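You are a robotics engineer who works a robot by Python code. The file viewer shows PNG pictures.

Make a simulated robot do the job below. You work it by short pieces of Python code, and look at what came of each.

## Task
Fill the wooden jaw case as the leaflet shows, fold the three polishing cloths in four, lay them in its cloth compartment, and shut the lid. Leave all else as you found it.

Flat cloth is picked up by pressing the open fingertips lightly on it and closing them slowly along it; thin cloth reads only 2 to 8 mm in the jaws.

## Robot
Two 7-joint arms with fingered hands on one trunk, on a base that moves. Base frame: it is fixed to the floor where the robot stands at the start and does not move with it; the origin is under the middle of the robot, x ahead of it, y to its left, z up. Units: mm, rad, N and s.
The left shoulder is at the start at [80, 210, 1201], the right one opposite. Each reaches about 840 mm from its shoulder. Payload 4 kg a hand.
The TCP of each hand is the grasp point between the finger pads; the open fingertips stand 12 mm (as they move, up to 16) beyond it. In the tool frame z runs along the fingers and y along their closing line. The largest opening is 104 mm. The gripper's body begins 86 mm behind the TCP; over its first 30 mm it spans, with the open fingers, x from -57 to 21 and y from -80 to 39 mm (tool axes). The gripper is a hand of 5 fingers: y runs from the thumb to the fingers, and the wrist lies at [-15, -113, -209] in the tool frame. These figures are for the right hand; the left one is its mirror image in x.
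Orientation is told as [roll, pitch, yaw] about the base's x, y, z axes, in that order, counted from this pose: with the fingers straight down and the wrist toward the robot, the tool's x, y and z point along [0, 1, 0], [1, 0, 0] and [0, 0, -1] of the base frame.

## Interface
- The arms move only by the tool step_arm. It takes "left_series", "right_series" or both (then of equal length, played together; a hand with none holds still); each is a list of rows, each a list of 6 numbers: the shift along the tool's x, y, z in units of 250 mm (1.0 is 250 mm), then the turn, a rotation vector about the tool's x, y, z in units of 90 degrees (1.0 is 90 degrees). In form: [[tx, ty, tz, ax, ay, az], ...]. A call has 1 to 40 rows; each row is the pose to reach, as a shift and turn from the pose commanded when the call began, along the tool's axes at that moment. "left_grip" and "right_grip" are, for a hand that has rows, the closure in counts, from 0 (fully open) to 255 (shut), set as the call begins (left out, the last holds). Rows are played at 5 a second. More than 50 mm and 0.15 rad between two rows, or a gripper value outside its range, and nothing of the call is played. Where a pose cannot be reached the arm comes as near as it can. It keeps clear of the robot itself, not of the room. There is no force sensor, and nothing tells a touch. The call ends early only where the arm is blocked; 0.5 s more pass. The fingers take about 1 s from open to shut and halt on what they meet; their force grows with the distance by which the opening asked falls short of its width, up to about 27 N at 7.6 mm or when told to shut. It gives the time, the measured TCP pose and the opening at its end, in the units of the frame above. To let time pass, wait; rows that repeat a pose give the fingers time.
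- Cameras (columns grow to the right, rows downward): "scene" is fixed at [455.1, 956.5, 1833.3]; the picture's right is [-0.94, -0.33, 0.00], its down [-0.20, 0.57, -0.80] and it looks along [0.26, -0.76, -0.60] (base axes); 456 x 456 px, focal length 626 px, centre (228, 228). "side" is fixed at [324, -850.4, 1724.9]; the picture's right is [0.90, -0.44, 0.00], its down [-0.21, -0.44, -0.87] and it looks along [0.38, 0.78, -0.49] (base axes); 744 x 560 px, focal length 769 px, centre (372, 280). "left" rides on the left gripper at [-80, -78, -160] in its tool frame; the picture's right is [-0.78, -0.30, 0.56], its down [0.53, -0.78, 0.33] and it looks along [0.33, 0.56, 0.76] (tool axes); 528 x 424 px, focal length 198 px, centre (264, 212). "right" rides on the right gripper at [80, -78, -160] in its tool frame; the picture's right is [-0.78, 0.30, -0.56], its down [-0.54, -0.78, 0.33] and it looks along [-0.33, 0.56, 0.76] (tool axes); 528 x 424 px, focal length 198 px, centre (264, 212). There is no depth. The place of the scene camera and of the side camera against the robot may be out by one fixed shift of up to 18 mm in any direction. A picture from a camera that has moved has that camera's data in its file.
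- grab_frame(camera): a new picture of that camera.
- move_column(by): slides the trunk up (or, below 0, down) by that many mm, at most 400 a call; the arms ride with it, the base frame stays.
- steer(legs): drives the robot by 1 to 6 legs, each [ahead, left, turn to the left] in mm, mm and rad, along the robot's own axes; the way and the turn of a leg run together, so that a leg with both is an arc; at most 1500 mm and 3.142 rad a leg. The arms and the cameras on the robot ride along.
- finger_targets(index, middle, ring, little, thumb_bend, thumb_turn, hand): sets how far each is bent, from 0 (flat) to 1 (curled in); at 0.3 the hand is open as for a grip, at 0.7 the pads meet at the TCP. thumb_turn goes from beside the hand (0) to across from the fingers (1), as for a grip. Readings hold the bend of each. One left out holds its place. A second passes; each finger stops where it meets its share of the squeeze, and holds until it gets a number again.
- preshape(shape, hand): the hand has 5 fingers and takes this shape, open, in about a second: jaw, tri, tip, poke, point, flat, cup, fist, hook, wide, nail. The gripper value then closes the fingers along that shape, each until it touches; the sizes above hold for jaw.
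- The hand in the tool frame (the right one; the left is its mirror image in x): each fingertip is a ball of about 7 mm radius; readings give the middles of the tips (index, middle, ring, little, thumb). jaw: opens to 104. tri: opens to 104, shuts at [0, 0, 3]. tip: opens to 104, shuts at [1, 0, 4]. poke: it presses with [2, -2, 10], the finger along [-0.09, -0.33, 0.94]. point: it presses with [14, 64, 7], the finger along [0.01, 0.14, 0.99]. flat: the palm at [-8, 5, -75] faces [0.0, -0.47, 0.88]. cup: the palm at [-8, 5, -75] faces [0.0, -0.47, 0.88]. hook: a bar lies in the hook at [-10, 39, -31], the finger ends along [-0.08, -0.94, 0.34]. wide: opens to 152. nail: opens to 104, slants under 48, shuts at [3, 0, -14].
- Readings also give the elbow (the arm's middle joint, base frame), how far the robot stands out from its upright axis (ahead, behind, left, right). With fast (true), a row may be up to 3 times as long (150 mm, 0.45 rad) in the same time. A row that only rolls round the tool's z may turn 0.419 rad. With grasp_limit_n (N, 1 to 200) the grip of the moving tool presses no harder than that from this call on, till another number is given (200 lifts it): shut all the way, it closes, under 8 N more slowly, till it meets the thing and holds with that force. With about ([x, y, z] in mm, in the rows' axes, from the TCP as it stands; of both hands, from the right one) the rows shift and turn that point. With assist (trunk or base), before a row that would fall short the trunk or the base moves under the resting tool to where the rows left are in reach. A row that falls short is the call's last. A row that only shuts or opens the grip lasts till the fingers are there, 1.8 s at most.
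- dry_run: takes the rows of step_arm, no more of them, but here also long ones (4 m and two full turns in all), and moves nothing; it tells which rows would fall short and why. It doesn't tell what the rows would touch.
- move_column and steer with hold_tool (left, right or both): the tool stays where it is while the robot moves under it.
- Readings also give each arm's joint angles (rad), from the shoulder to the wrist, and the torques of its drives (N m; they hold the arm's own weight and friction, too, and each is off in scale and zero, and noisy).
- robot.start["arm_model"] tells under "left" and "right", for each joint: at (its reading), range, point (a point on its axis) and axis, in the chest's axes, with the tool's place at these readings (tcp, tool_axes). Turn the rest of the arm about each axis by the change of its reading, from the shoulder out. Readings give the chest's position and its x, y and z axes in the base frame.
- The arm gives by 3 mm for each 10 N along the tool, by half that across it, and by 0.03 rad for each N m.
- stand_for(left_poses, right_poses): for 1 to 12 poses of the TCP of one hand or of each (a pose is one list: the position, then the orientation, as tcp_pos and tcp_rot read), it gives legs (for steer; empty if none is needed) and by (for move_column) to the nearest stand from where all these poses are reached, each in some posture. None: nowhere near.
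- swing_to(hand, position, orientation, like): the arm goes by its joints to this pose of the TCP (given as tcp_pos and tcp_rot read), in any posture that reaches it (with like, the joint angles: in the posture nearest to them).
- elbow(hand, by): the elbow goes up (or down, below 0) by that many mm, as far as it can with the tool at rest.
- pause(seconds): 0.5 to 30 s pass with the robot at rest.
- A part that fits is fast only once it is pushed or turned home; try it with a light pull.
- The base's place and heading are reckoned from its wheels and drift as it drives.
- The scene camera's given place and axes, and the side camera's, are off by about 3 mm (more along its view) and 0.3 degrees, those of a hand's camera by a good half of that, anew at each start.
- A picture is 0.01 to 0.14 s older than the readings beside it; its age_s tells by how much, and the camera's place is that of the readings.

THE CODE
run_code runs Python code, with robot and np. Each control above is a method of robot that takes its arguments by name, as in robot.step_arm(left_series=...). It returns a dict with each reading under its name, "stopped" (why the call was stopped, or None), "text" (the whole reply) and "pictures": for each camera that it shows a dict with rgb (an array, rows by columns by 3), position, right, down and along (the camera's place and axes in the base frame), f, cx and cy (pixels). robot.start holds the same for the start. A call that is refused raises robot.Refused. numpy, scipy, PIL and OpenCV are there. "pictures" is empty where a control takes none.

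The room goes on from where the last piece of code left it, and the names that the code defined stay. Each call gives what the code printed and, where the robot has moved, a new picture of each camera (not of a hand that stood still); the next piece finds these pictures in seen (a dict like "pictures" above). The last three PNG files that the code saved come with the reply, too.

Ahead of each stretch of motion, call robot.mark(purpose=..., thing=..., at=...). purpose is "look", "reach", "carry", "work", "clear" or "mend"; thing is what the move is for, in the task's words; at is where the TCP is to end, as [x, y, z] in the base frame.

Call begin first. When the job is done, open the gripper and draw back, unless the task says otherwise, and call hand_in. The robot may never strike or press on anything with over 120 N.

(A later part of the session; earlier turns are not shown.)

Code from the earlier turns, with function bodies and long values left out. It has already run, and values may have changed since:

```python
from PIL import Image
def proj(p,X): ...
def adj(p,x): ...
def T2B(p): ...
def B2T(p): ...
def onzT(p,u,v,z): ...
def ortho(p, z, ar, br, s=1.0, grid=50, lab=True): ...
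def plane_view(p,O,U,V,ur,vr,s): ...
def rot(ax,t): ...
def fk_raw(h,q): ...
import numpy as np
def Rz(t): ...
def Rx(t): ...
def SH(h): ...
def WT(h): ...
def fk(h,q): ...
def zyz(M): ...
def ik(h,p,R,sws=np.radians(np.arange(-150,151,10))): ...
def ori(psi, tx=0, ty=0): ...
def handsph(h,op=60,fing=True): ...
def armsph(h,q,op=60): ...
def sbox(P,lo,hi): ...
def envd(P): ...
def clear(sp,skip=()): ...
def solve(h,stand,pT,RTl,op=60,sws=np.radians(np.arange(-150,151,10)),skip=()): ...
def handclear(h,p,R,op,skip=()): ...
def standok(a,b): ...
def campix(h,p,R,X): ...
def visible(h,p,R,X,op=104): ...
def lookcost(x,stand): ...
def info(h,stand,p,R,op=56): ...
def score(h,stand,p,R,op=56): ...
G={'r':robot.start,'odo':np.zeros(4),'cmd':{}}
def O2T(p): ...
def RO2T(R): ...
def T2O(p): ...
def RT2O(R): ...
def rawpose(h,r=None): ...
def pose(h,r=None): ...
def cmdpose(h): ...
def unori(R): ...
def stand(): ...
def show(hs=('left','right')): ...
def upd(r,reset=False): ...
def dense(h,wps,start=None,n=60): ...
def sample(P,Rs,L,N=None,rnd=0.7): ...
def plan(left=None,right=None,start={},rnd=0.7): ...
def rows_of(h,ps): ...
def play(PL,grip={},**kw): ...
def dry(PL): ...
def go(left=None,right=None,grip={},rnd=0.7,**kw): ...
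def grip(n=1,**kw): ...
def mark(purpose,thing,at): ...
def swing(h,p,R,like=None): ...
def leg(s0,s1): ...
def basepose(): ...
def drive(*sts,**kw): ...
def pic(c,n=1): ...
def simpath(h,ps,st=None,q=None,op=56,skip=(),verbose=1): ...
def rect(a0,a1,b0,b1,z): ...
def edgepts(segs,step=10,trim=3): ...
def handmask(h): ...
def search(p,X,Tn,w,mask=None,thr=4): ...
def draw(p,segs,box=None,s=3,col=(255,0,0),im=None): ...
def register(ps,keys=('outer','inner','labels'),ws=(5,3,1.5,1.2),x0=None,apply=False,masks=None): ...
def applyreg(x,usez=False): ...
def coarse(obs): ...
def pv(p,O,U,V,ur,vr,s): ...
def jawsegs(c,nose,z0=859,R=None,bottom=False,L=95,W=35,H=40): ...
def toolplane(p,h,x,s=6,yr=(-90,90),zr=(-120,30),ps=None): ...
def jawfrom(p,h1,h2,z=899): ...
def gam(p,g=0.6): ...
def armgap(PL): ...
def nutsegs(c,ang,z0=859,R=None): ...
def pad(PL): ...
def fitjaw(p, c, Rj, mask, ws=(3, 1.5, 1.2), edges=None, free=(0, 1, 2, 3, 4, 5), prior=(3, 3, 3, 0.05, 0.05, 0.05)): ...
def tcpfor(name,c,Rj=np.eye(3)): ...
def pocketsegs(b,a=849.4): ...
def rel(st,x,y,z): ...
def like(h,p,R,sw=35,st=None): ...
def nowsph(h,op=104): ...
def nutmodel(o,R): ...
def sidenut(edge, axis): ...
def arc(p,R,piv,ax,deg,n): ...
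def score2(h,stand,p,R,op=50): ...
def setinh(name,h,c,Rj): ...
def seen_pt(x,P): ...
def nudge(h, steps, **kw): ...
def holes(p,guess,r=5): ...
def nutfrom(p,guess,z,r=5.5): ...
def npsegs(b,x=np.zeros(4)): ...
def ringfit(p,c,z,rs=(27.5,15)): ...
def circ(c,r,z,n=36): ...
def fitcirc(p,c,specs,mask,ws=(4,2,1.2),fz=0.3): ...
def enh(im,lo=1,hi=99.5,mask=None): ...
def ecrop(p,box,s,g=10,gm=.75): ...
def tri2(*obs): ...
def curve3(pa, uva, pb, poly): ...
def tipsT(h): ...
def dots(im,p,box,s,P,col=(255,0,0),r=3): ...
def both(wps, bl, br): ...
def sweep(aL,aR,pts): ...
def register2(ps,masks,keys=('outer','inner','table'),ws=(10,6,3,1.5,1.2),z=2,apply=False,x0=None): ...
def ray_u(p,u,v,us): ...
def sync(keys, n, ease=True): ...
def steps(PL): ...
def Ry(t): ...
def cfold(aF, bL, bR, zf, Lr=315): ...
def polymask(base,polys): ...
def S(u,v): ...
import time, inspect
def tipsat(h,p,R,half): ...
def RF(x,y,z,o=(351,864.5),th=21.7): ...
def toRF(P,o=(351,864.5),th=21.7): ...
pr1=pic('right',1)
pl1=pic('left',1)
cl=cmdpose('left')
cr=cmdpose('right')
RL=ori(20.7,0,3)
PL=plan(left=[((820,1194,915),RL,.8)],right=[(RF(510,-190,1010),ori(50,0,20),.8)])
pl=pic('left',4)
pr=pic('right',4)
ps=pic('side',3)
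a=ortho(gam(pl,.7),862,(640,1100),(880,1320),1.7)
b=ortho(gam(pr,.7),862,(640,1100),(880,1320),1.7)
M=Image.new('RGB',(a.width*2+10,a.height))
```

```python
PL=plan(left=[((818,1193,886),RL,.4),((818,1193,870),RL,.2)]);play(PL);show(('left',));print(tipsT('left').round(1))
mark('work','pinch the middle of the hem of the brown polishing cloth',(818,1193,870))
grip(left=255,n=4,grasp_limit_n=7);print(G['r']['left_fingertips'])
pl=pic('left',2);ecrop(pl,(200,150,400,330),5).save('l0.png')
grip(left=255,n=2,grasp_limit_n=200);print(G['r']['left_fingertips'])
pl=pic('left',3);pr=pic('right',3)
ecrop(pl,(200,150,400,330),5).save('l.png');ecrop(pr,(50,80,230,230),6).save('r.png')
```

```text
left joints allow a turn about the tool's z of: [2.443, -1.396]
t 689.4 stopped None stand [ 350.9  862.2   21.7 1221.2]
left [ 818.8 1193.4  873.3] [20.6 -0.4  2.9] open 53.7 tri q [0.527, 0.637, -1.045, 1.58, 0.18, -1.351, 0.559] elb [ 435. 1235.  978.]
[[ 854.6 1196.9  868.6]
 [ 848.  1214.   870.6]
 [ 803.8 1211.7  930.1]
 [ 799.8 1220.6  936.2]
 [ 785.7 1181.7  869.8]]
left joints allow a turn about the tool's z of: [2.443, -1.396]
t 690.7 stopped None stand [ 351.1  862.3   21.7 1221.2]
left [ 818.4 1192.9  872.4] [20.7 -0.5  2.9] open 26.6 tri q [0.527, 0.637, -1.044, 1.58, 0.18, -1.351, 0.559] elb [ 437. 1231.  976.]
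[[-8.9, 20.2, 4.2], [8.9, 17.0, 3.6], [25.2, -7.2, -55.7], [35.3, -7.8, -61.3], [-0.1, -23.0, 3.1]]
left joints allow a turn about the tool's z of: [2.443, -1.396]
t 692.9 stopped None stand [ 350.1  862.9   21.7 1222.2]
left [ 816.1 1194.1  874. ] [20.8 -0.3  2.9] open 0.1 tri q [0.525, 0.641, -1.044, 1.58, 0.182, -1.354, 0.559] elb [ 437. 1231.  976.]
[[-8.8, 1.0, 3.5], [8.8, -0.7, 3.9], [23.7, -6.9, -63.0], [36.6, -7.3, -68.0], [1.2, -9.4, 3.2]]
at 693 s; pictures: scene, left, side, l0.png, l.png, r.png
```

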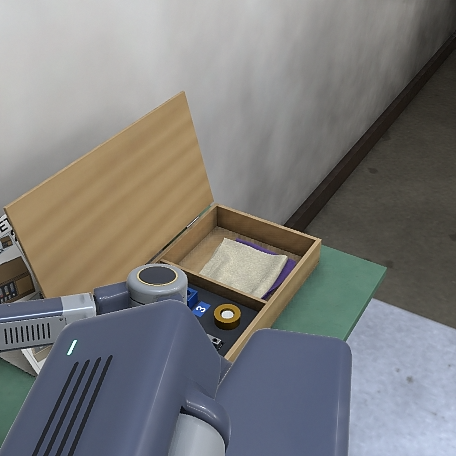

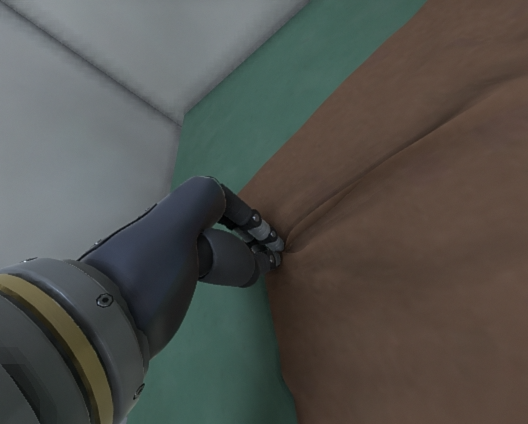

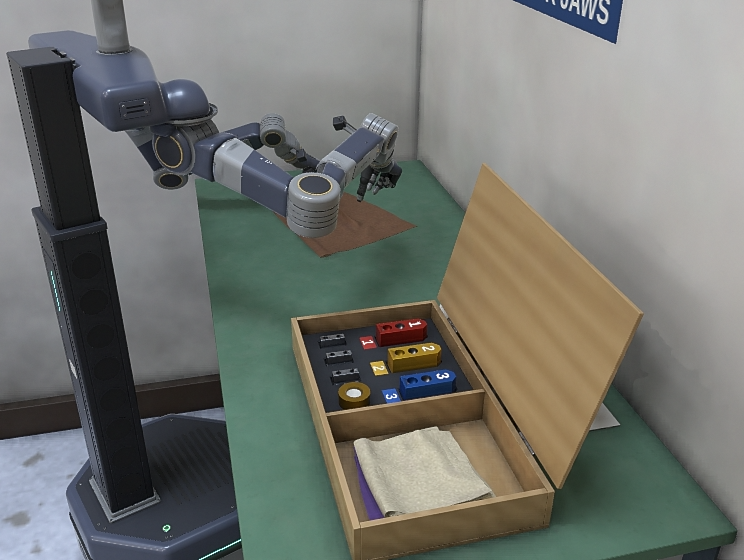

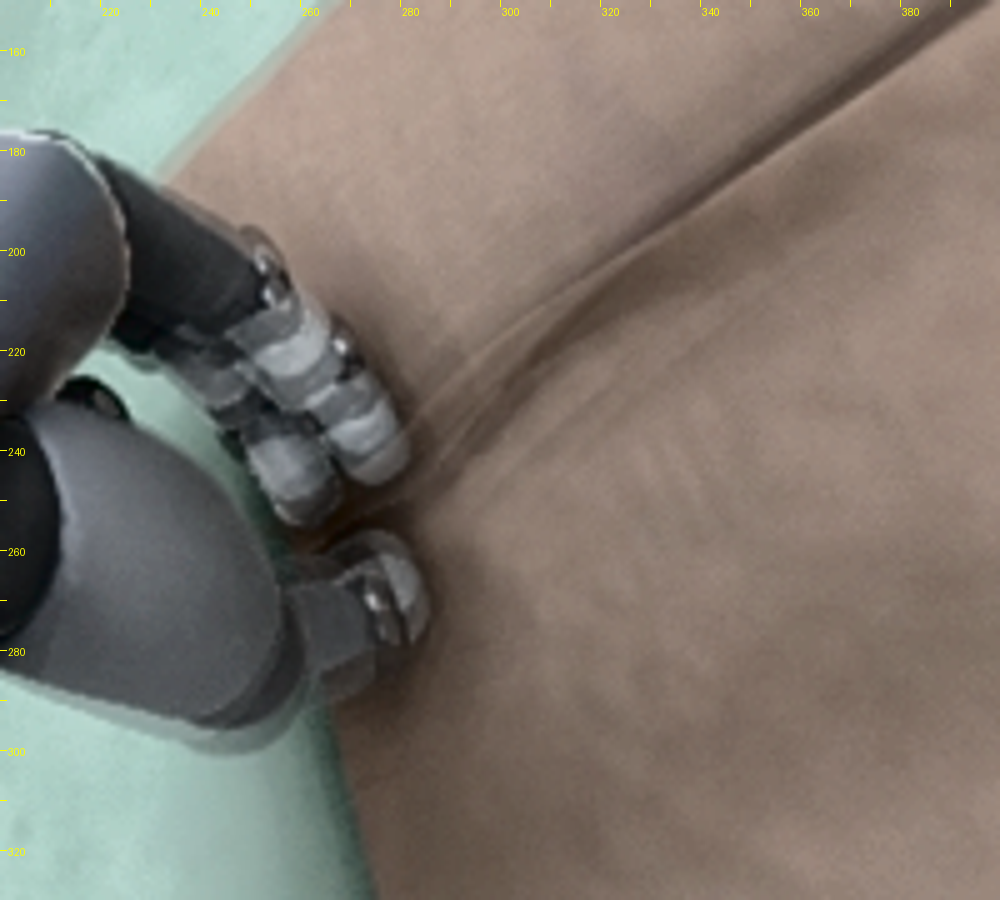

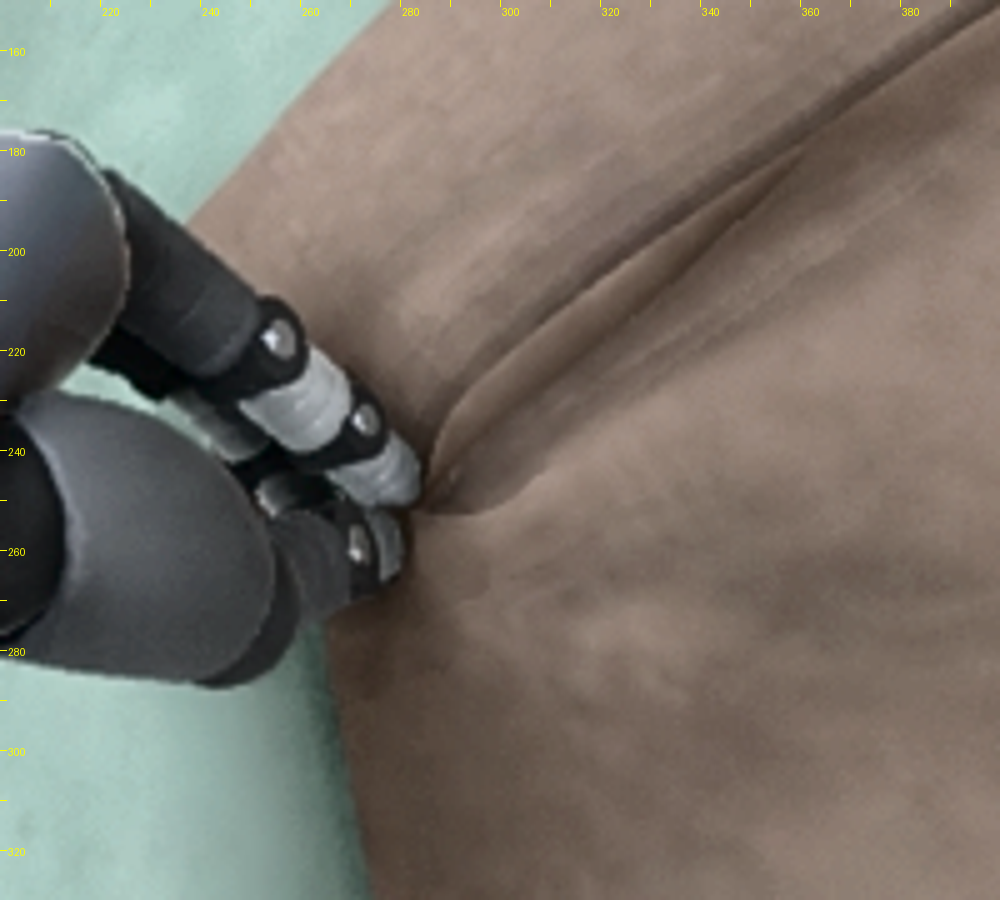

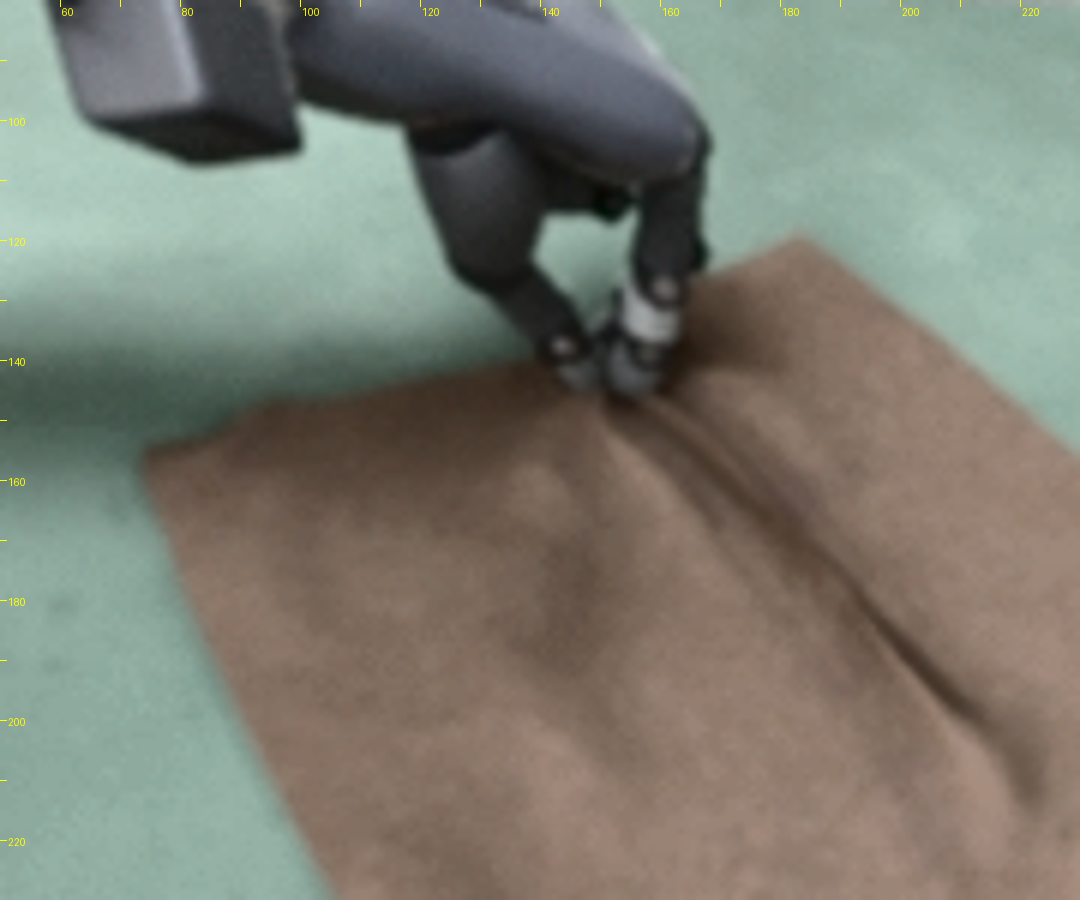

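```python
p,R=cmdpose('left')
mark('work','lift the brown polishing cloth by the middle of its hem',tuple(RF(550,65,1275)))
play({'left':[(p+[0,0,d],R) for d in (2,5,10,20,35,55)]});show(('left',));print(G['r']['left_fingertips'])
pl=pic('left',3);pr=pic('right',3)
ecrop(pl,(200,150,400,330),5).save('l.png');ecrop(pr,(50,60,260,250),5).save('r.png')
cl=cmdpose('left');cr=cmdpose('right')
KL=[cl,(RF(556,125,1020),ori(5,0,4)),(RF(554,105,1120),ori(-22,4,14)),(RF(552,82,1210),ori(-50,10,36)),(RF(550,65,1275),ori(-68,16,60))]
KR=[cr,(RF(535,-190,1045),ori(50,0,34)),(RF(560,-175,1085),ori(48,0,50)),(RF(585,-150,1120),ori(42,0,62)),(RF(600,-120,1145),ori(34,0,68))]
PL=sync({'left':KL,'right':KR},22);steps(PL);print(armgap(PL))
for h in PL: simpath(h,PL[h],op=5 if h=='left' else 45)
```

```text
left joints allow a turn about the tool's z of: [2.793, -1.047]
t 694.7 stopped None stand [ 350.7  863.4   21.7 1222.1]
left [ 819.2 1191.4  927.2] [20.7 -0.1  3. ] open 0.1 tri q [0.487, 0.752, -0.991, 1.642, 0.264, -1.501, 0.571] elb [ 458. 1246.  996.]
[[-8.8, 1.0, 3.5], [8.8, -0.7, 3.9], [24.5, -3.4, -64.7], [36.5, -4.8, -69.4], [1.8, -7.5, 2.5]]
left max mm 23.2 max rad 0.134
right max mm 11.8 max rad 0.064
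[205, 212, 220, 229, 239, 249, 253, 243, 232, 220, 210, 201, 194, 189, 184, 181, 181, 180, 181, 181, 181, 179]
left rows 22 clear (64.2, 'table', 0, 0) margin (0.21, 6, 11) end sw 51 [ 0.33  1.49 -0.72  1.79  0.8  -1.63 -0.75]
right rows 22 clear (140.4, 'table', 3, 0) margin (0.45, 5, 15) end sw 75 [ 0.87  1.4  -1.37  1.21  2.4  -0.89  0.2 ]
at 695 s; pictures: scene, left, side, l.png, r.png
```

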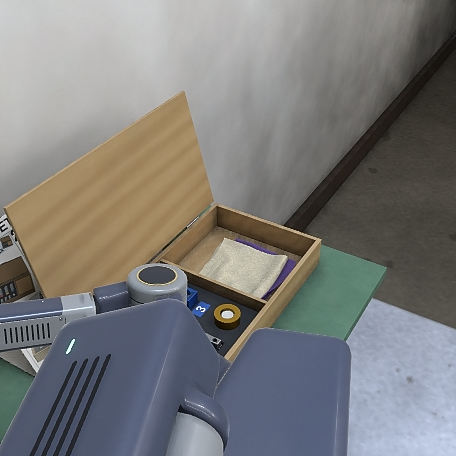

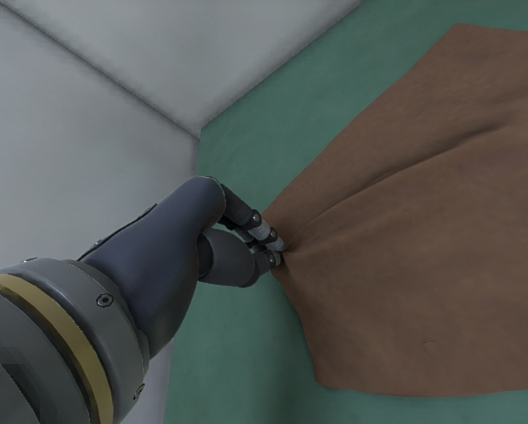

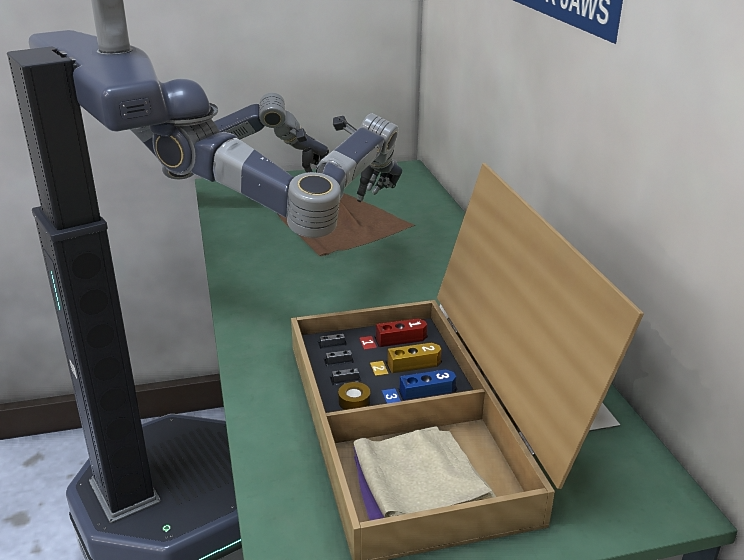

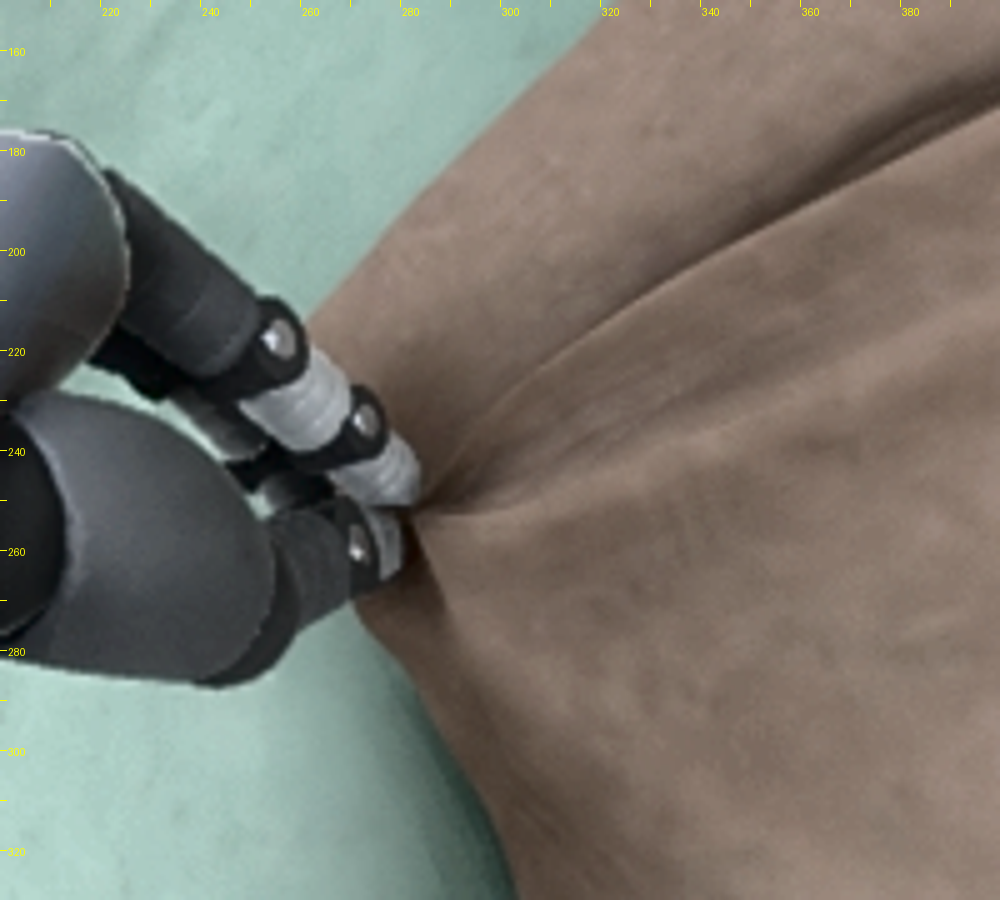

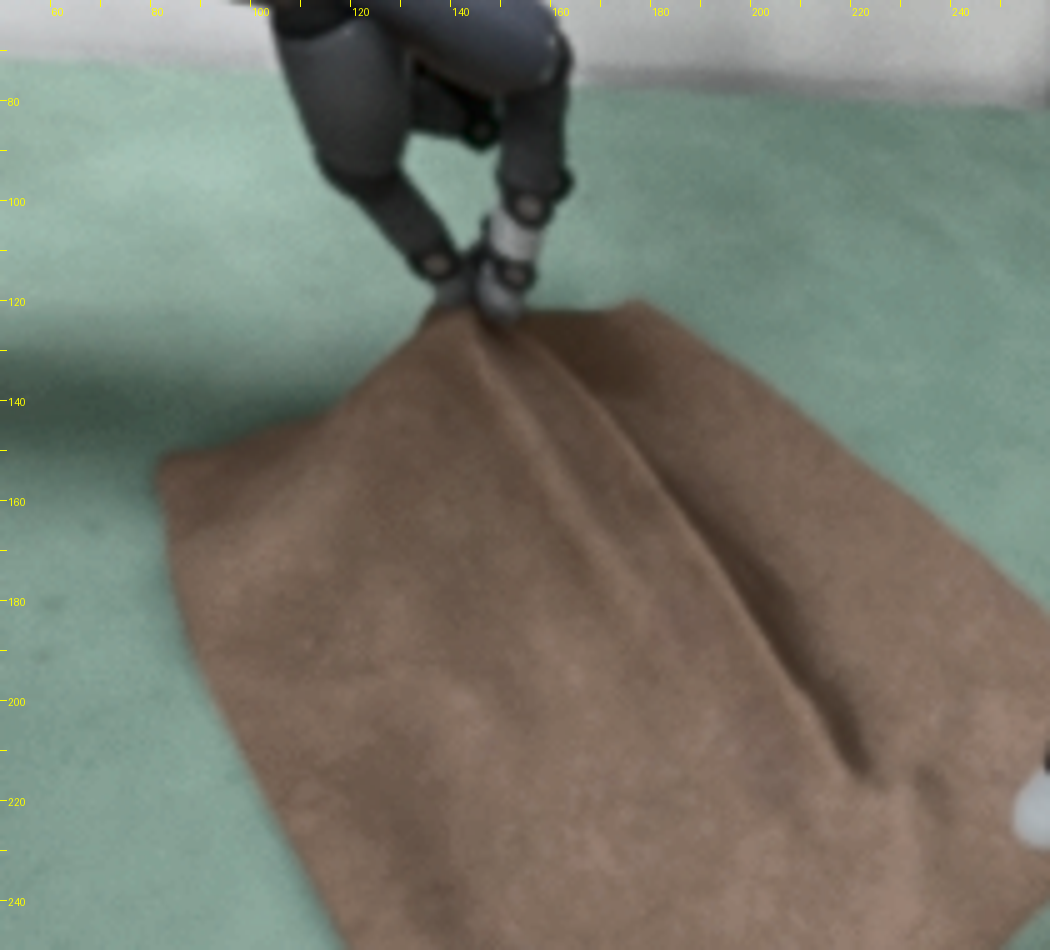

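```python
play(PL);show();time.sleep(3.5)
ps=pic('side',4);pr=pic('right',4);pl=pic('left',3)
ecrop(ps,(280,40,420,260),5).save('s.png')
Image.fromarray(gam(pr,.7)['rgb']).resize((1056,848),Image.BICUBIC).save('r.png')
Image.fromarray(gam(pl,.7)['rgb']).resize((1056,848),Image.BICUBIC).save('l.png')
```

```text
left joints allow a turn about the tool's z of: [1.396, -4.363] | right joints allow a turn about the tool's z of: [1.92, -1.396]
t 699.4 stopped None stand [ 350.6  863.    21.7 1221.4]
left [ 836.6 1125.3 1273.4] [-67.8  15.8  60.2] open 0.1 tri q [0.393, 1.557, -0.803, 1.792, 0.88, -1.569, -0.672] elb [ 549. 1306. 1205.]
right [ 955.6  974.7 1144. ] [34.4 -0.5 67.9] open 42.6 tri q [0.834, 1.299, -1.199, 1.208, 2.185, -0.976, 0.284] elb [ 747.  553. 1134.]
at 708 s; pictures: scene, right, left, side, s.png, r.png, l.png
```

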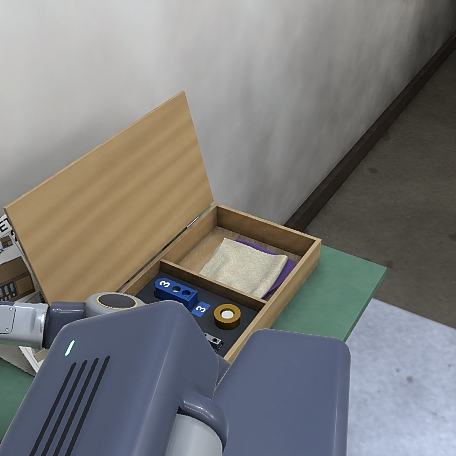

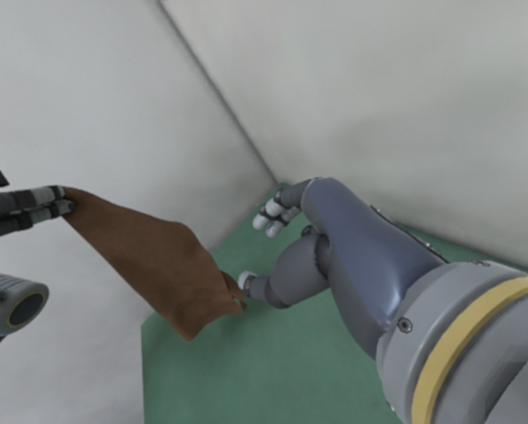

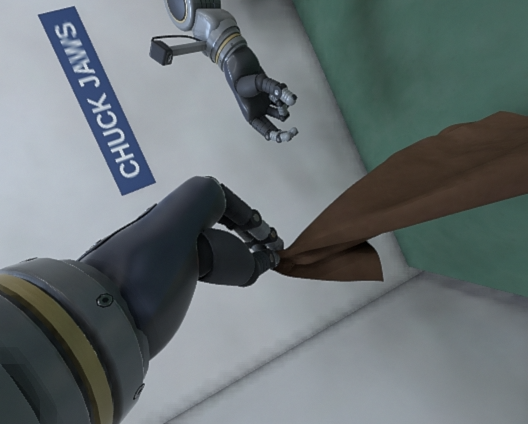

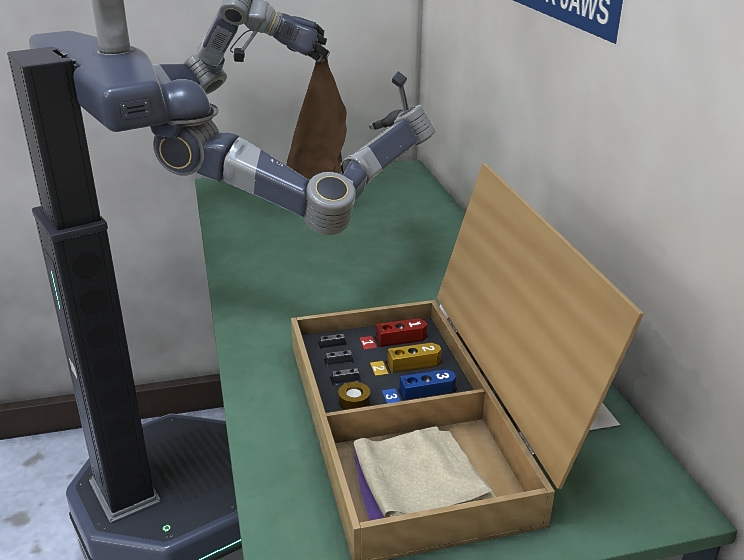

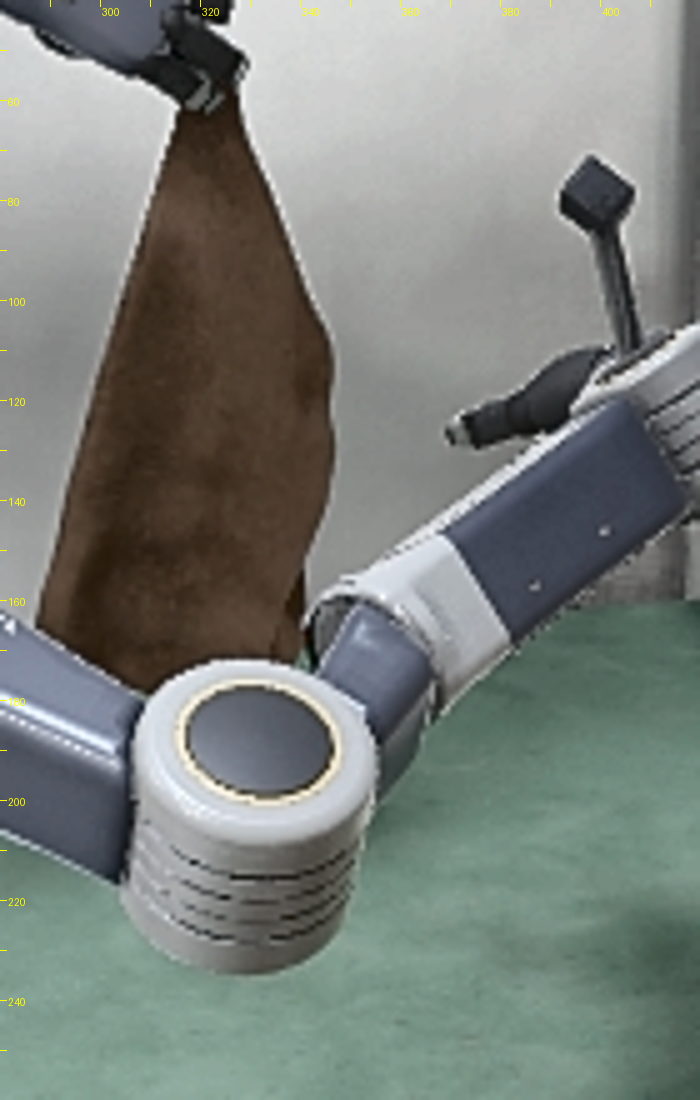

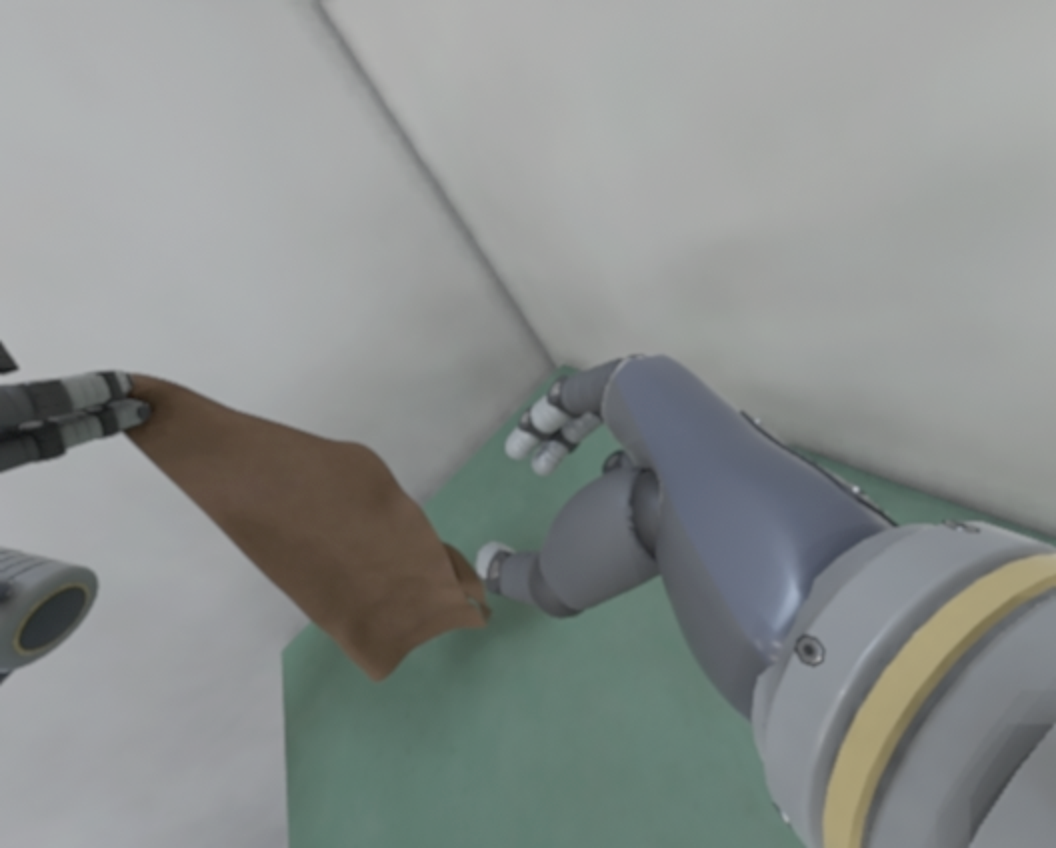

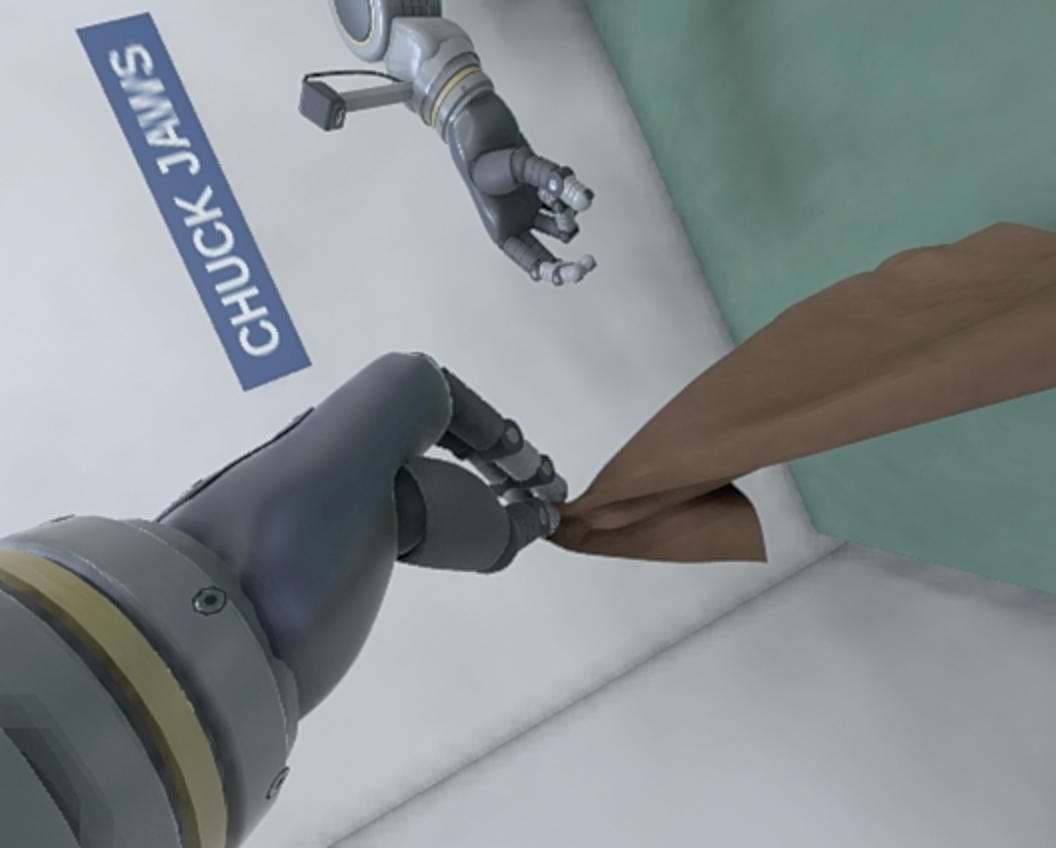

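```python
ecrop(pl,(250,100,528,310),5).save('l.png');ecrop(pr,(40,170,270,350),6).save('r.png')
print('bottom fold');X=tri2((pr,189,340),S(285,172));print(toRF(X))
print('B ray');
for t in (200,220,240,260,280):
    d=np.array(pl['along'])+(383-pl['cx'])/pl['f']*np.array(pl['right'])+(281-pl['cy'])/pl['f']*np.array(pl['down']);d/=np.linalg.norm(d)
    P=np.array(pl['position'])+t*d;print(t,toRF(B2T(P)),np.linalg.norm(B2T(P)-pose('left')[0]).round(0),proj(ps,P[None]).round(0),proj(pr,P[None]).round(0))
print('bulge');X=tri2((pr,182,223),S(346,108));print(toRF(X),proj(pl,T2B(X)[None]).round(0))
X=tri2((pr,243,312),(pl,500,111));print(toRF(X))
```

```text
bottom fold
[ 730.3 1126.3  974.5] miss [6.8, 6.8]
[449. 103. 975.]
B ray
200 [ 532.  131. 1202.] 100.0 [[303.  80.]] [[100. 238.]]
220 [ 549.  135. 1193.] 108.0 [[308.  82.]] [[114. 231.]]
240 [ 567.  138. 1184.] 119.0 [[313.  84.]] [[127. 225.]]
260 [ 584.  142. 1175.] 132.0 [[318.  86.]] [[138. 220.]]
280 [ 601.  146. 1166.] 147.0 [[323.  89.]] [[149. 215.]]
bulge
[ 895.5 1153.8 1135.6] miss [4.8, 4.8]
[ 613.   67. 1136.] [[360. 216.]]
[ 842.4 1097.7  941. ] miss [1.0, 1.0]
[543.  35. 941.]
at 708 s; pictures: l.png, r.png
```

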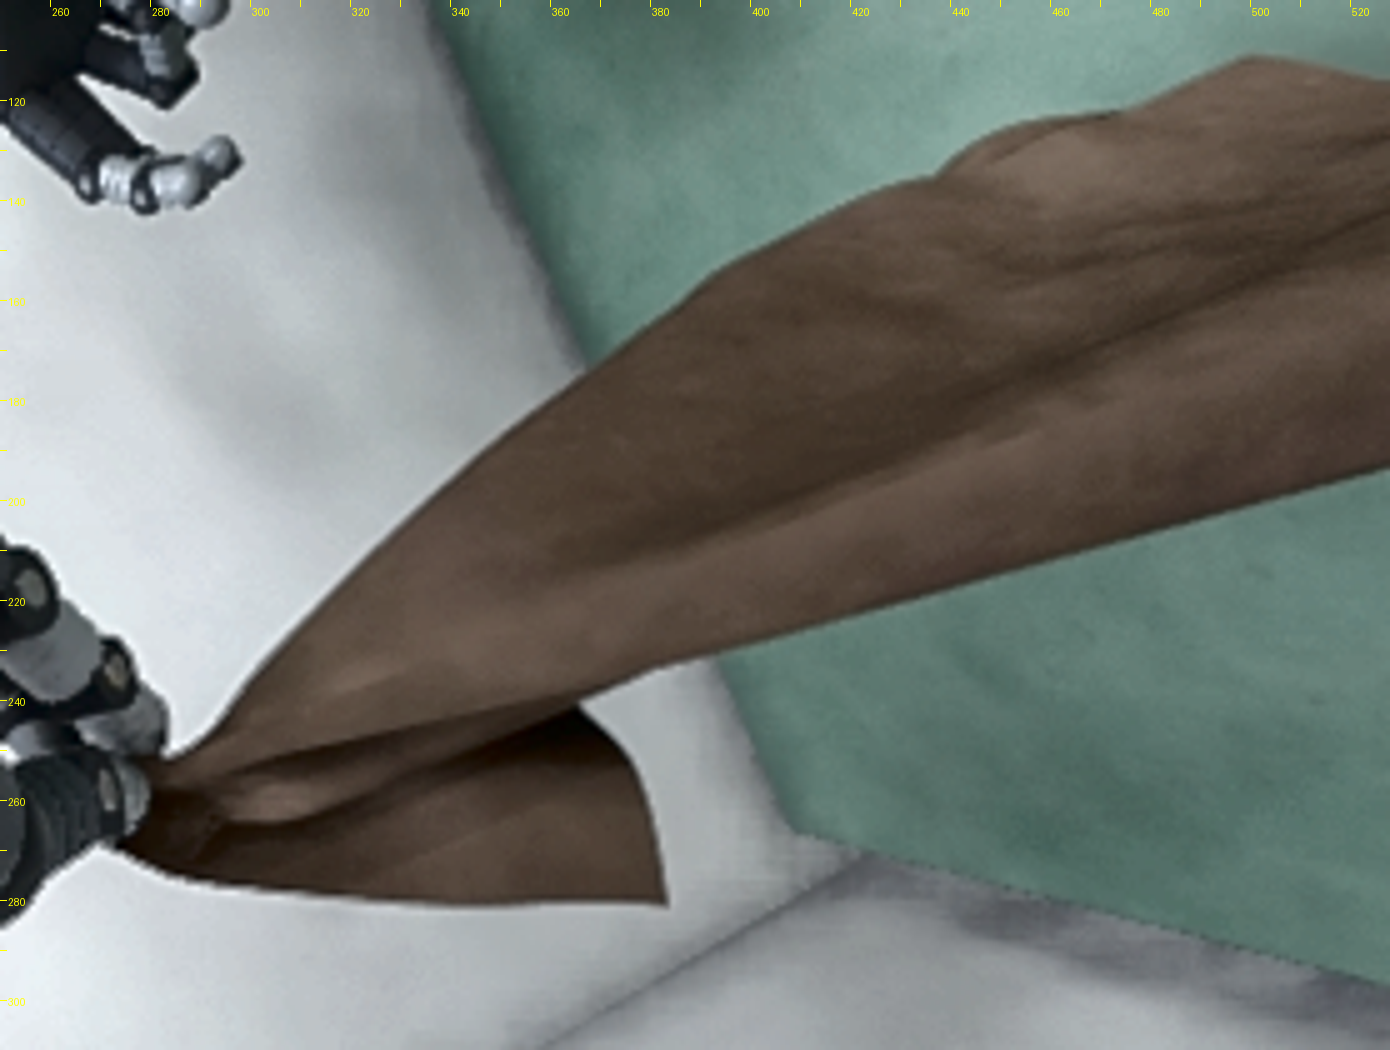

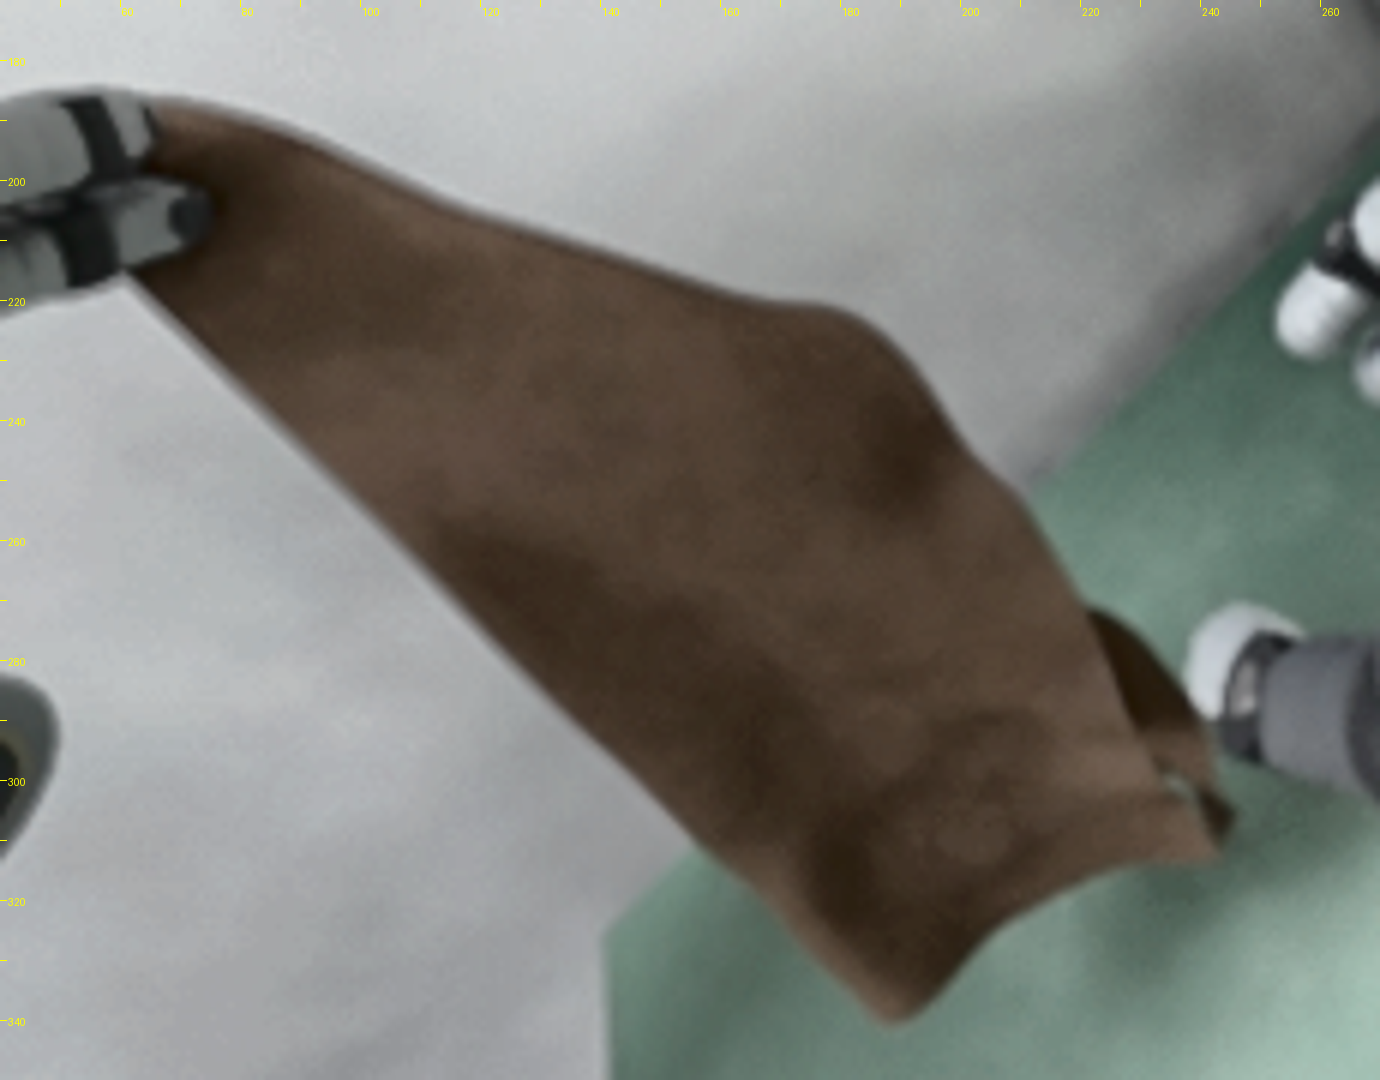

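```python
Rr_=Rz(np.radians(-21.7))
def axesRF(R): return (Rr_@R).T.round(2).tolist()
print(axesRF(ori(-68,16,60)),toRF(B2T(np.array(pl['position']))),toRF(B2T(np.array(pr['position']))))
print(robot.start['arm_model']['left'].keys() if isinstance(robot.start['arm_model']['left'],dict) else '')
cl=cmdpose('left')
for pos,o in [((550,65,1275),(-90,40,60)),((550,65,1275),(-90,60,45)),((500,65,1275),(-120,35,55)),((480,65,1275),(-148,16,60)),((480,65,1275),(-148,35,55)),((480,40,1275),(-165,20,55)),((450,40,1275),(-180,20,50))]:
    R=ori(o[0]+21.7,o[1],o[2]);print(pos,o,axesRF(R))
    P=sync({'left':[cl,(RF(*pos),R)]},14)
    simpath('left',P['left'],op=3)
```

```text
[[0.5, 0.0, 0.87], [0.24, -0.96, -0.14], [0.83, 0.28, -0.48]] [ 358.   92. 1292.] [ 551. -254. 1278.]
dict_keys(['at', 'range', 'point', 'axis', 'slides', 'tcp', 'tool_axes'])
(550, 65, 1275) (-90, 40, 60) [[0.5, 0.0, 0.87], [0.56, -0.77, -0.32], [0.66, 0.64, -0.38]]
left rows 14 clear (77.0, 'wall2', 35, 0) margin (0.18, 6, 13) end sw 78 [ 0.21  1.77 -1.07  1.63  0.72 -1.82 -0.44]
(550, 65, 1275) (-90, 60, 45) [[0.71, -0.0, 0.71], [0.61, -0.5, -0.61], [0.35, 0.87, -0.35]]
left rows 14 clear (80.0, 'wall2', 35, 0) margin (0.07, 6, 13) end sw 99 [-0.02  2.03 -1.44  1.17  1.04 -1.94 -0.44]
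(500, 65, 1275) (-120, 35, 55) [[0.5, -0.29, 0.82], [-0.0, -0.94, -0.33], [0.87, 0.16, -0.47]]
left rows 14 clear (69.4, 'wall2', 35, 13) margin (0.34, 6, 13) end sw 57 [ 0.44  1.6  -0.72  1.86  1.15 -1.67 -0.91]
(480, 65, 1275) (-148, 16, 60) [[0.26, -0.42, 0.87], [-0.69, -0.71, -0.14], [0.67, -0.56, -0.48]]
left rows 14 clear (65.6, 'wall2', 35, 6) margin (0.31, 6, 13) end sw 27 [ 0.48  1.33 -0.43  1.59  1.75 -1.7  -1.69]
(480, 65, 1275) (-148, 35, 55) [[0.3, -0.49, 0.82], [-0.45, -0.83, -0.33], [0.84, -0.27, -0.47]]
left rows 14 clear (54.5, 'wall2', 35, 13) margin (0.4, 6, 13) end sw 42 [ 0.55  1.47 -0.58  1.79  1.55 -1.61 -1.43]
(480, 40, 1275) (-165, 20, 55) [[0.15, -0.55, 0.82], [-0.84, -0.51, -0.2], [0.53, -0.66, -0.54]]
left rows 14 clear (67.9, 'wall2', 35, 4) margin (0.18, 6, 13) end sw 30 [ 0.37  1.43 -0.46  1.38  1.84 -1.82 -1.88]
(450, 40, 1275) (-180, 20, 50) [[-0.0, -0.64, 0.77], [-0.94, -0.26, -0.22], [0.34, -0.72, -0.6]]
left rows 14 clear (62.8, 'wall2', 35, 4) margin (0.1, 6, 13) end sw 42 [ 0.41  1.56 -0.63  1.27  2.1  -1.91 -2.04]
at 708 s; pictures: none, as the robot has not moved
```

```python
def hangR(yaw,tilt,ty):
    # pinch plane: open side toward robot-frame direction yaw; tilt>0: finger side faces down
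    R=ori(-90,0,ty);R=Rx(np.radians(tilt))@R
    return Rz(np.radians(yaw+21.7))@R
for pos,o in [((480,65,1275),(-30,30,55)),((480,65,1275),(-30,45,55)),((460,60,1275),(-50,30,55)),((460,60,1275),(-50,45,55)),((460,60,1275),(-50,30,70)),((440,60,1275),(-65,25,60)),((440,90,1275),(-65,25,70)),((470,90,1250),(-50,30,60))]:
    R=hangR(*o);print(pos,o,axesRF(R))
    P=sync({'left':[cl,(RF(*pos),R)]},14)
    simpath('left',P['left'],op=3)
cr=cmdpose('right')
for pos,o in [((520,10,1150),(45,0,70)),((520,10,1150),(65,0,70)),((500,20,1150),(75,0,60)),((500,20,1200),(65,0,55)),((500,20,1200),(80,0,45))]:
    R=ori(o[0]+21.7,o[1],o[2]);print(pos,o,axesRF(R))
    P=sync({'right':[cr,(RF(*pos),R)]},14)
    simpath('right',P['right'],op=50)
```

```text
(480, 65, 1275) (-30, 30, 55) [[0.29, -0.64, 0.71], [-0.43, -0.75, -0.5], [0.85, -0.16, -0.5]]
left rows 14 clear (46.3, 'wall2', 35, 13) margin (0.38, 6, 13) end sw 57 [ 0.57  1.65 -0.71  1.73  1.6  -1.63 -1.45]
(480, 65, 1275) (-30, 45, 55) [[0.21, -0.79, 0.58], [-0.35, -0.61, -0.71], [0.91, -0.06, -0.41]]
left rows 14 clear (66.9, 'wall2', 35, 13) margin (0.19, 6, 12) end sw 60 [ 0.46  1.69 -0.72  1.77  1.42 -1.79 -1.5 ]
(460, 60, 1275) (-50, 30, 55) [[0.05, -0.7, 0.71], [-0.66, -0.56, -0.5], [0.75, -0.44, -0.5]]
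left rows 14 clear (66.9, 'wall2', 35, 12) margin (0.19, 6, 13) end sw 39 [ 0.47  1.52 -0.53  1.66  1.7  -1.82 -1.77]
(460, 60, 1275) (-50, 45, 55) [[-0.08, -0.81, 0.58], [-0.54, -0.45, -0.71], [0.84, -0.37, -0.41]]
left rows 14 clear (43.7, 'wall2', 35, 10) margin (0.31, 6, 13) end sw 57 [ 0.58  1.66 -0.7   1.76  1.69 -1.7  -1.84]
(460, 60, 1275) (-50, 30, 70) [[-0.14, -0.56, 0.81], [-0.66, -0.56, -0.5], [0.74, -0.61, -0.3]]
left rows 14 clear (60.2, 'wall2', 35, 6) margin (0.33, 6, 13) end sw 33 [ 0.55  1.35 -0.5   1.75  1.75 -1.68 -2.  ]
(440, 60, 1275) (-65, 25, 60) [[-0.12, -0.61, 0.78], [-0.82, -0.38, -0.42], [0.56, -0.7, -0.45]]
left rows 14 clear (61.3, 'wall2', 35, 5) margin (0.16, 6, 13) end sw 33 [ 0.49  1.44 -0.49  1.57  1.92 -1.85 -2.02]
(440, 90, 1275) (-65, 25, 70) [[-0.22, -0.48, 0.85], [-0.82, -0.38, -0.42], [0.53, -0.79, -0.31]]
left rows 14 clear (46.9, 'wall2', 35, 6) margin (0.19, 6, 13) end sw 30 [ 0.61  1.34 -0.47  1.58  2.03 -1.81 -2.22]
(470, 90, 1250) (-50, 30, 60) [[-0.01, -0.66, 0.75], [-0.66, -0.56, -0.5], [0.75, -0.5, -0.43]]
left rows 14 clear (51.3, 'wall2', 35, 13) margin (0.24, 6, 13) end sw 36 [ 0.6   1.38 -0.54  1.71  1.73 -1.77 -1.95]
(520, 10, 1150) (45, 0, 70) [[-0.24, 0.24, 0.94], [0.71, 0.71, 0.0], [-0.66, 0.66, -0.34]]
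right rows 14 clear (152.0, 'case', 35, 0) margin (0.5, 5, 13) end sw 63 [ 0.47  1.32 -1.17  1.02  2.36 -1.3   0.08]
(520, 10, 1150) (65, 0, 70) [[-0.31, 0.14, 0.94], [0.42, 0.91, 0.0], [-0.85, 0.4, -0.34]]
right rows 14 clear (136.7, 'wall', 28, 12) margin (0.22, 6, 13) end sw 63 [ 0.14  1.45 -1.11  0.44  2.41 -1.79 -0.2 ]
(500, 20, 1150) (75, 0, 60) [[-0.48, 0.13, 0.87], [0.26, 0.97, 0.0], [-0.84, 0.22, -0.5]]
right rows 14 clear (144.2, 'wall', 28, 9) margin (0.13, 6, 13) end sw 63 [ 0.06  1.51 -1.1   0.42  2.29 -1.88 -0.33]
(500, 20, 1200) (65, 0, 55) [[-0.52, 0.24, 0.82], [0.42, 0.91, 0.0], [-0.74, 0.35, -0.57]]
right rows 14 clear (154.7, 'case', 35, 0) margin (0.34, 6, 13) end sw 63 [ 0.23  1.56 -1.08  0.74  2.28 -1.67 -0.1 ]
(500, 20, 1200) (80, 0, 45) [[-0.7, 0.12, 0.71], [0.17, 0.98, 0.0], [-0.7, 0.12, -0.71]]
right rows 14 clear (151.5, 'wall', 28, 7) margin (0.11, 6, 13) end sw 66 [ 0.04  1.68 -1.12  0.44  2.23 -1.9  -0.41]
at 708 s; pictures: none, as the robot has not moved
```

```python
cl=cmdpose('left');cr=cmdpose('right')
PL=sync({'left':[cl,(RF(470,65,1275),hangR(-45,42,55))],'right':[cr,(RF(580,-75,1150),ori(45+21.7,0,68))]},10)
steps(PL);print(armgap(PL))
for h in PL: simpath(h,PL[h],op=5 if h=='left' else 50)
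mark('reach','both corners of the hem of the brown polishing cloth',tuple(RF(530,20,1150)))
play(PL,{'right':120});show();time.sleep(3.5)
def views(sb=(250,30,400,250),rb=(40,100,330,340),lb=(230,90,528,330)):
    global ps,pr,pl
    ps=pic('side',4);pr=pic('right',4);pl=pic('left',3)
    ecrop(ps,sb,5).save('s.png');ecrop(pr,rb,1300/(rb[2]-rb[0])).save('r.png');ecrop(pl,lb,1300/(lb[2]-lb[0])).save('l.png')
views()
```

```text
left max mm 9.9 max rad 0.142
right max mm 6.1 max rad 0.071
[179, 178, 178, 177, 176, 176, 176, 178, 179, 180]
left rows 10 clear (44.3, 'wall2', 35, 8) margin (0.32, 6, 9) end sw 57 [ 0.58  1.66 -0.71  1.74  1.67 -1.69 -1.77]
right rows 10 clear (106.0, 'wall', 28, 9) margin (0.39, 6, 9) end sw 63 [ 0.39  1.44 -1.12  0.53  2.38 -1.62 -0.14]
left joints allow a turn about the tool's z of: [0.873, -5.236] | right joints allow a turn about the tool's z of: [1.396, -0.349]
t 711.2 stopped None stand [ 351.   864.5   21.7 1223.5]
left [ 763.4 1097.5 1275.4] [-157.    57.4   37.6] open 0.1 tri q [0.536, 1.63, -0.661, 1.744, 1.62, -1.74, -1.752] elb [ 518. 1333. 1225.]
right [ 918.6 1009.3 1150.8] [66.5 -0.2 68.3] open 54.4 tri q [0.389, 1.433, -1.094, 0.534, 2.363, -1.618, -0.136] elb [ 795.  676. 1174.]
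at 713 s; pictures: scene, right, left, side, s.png, r.png, l.png
```

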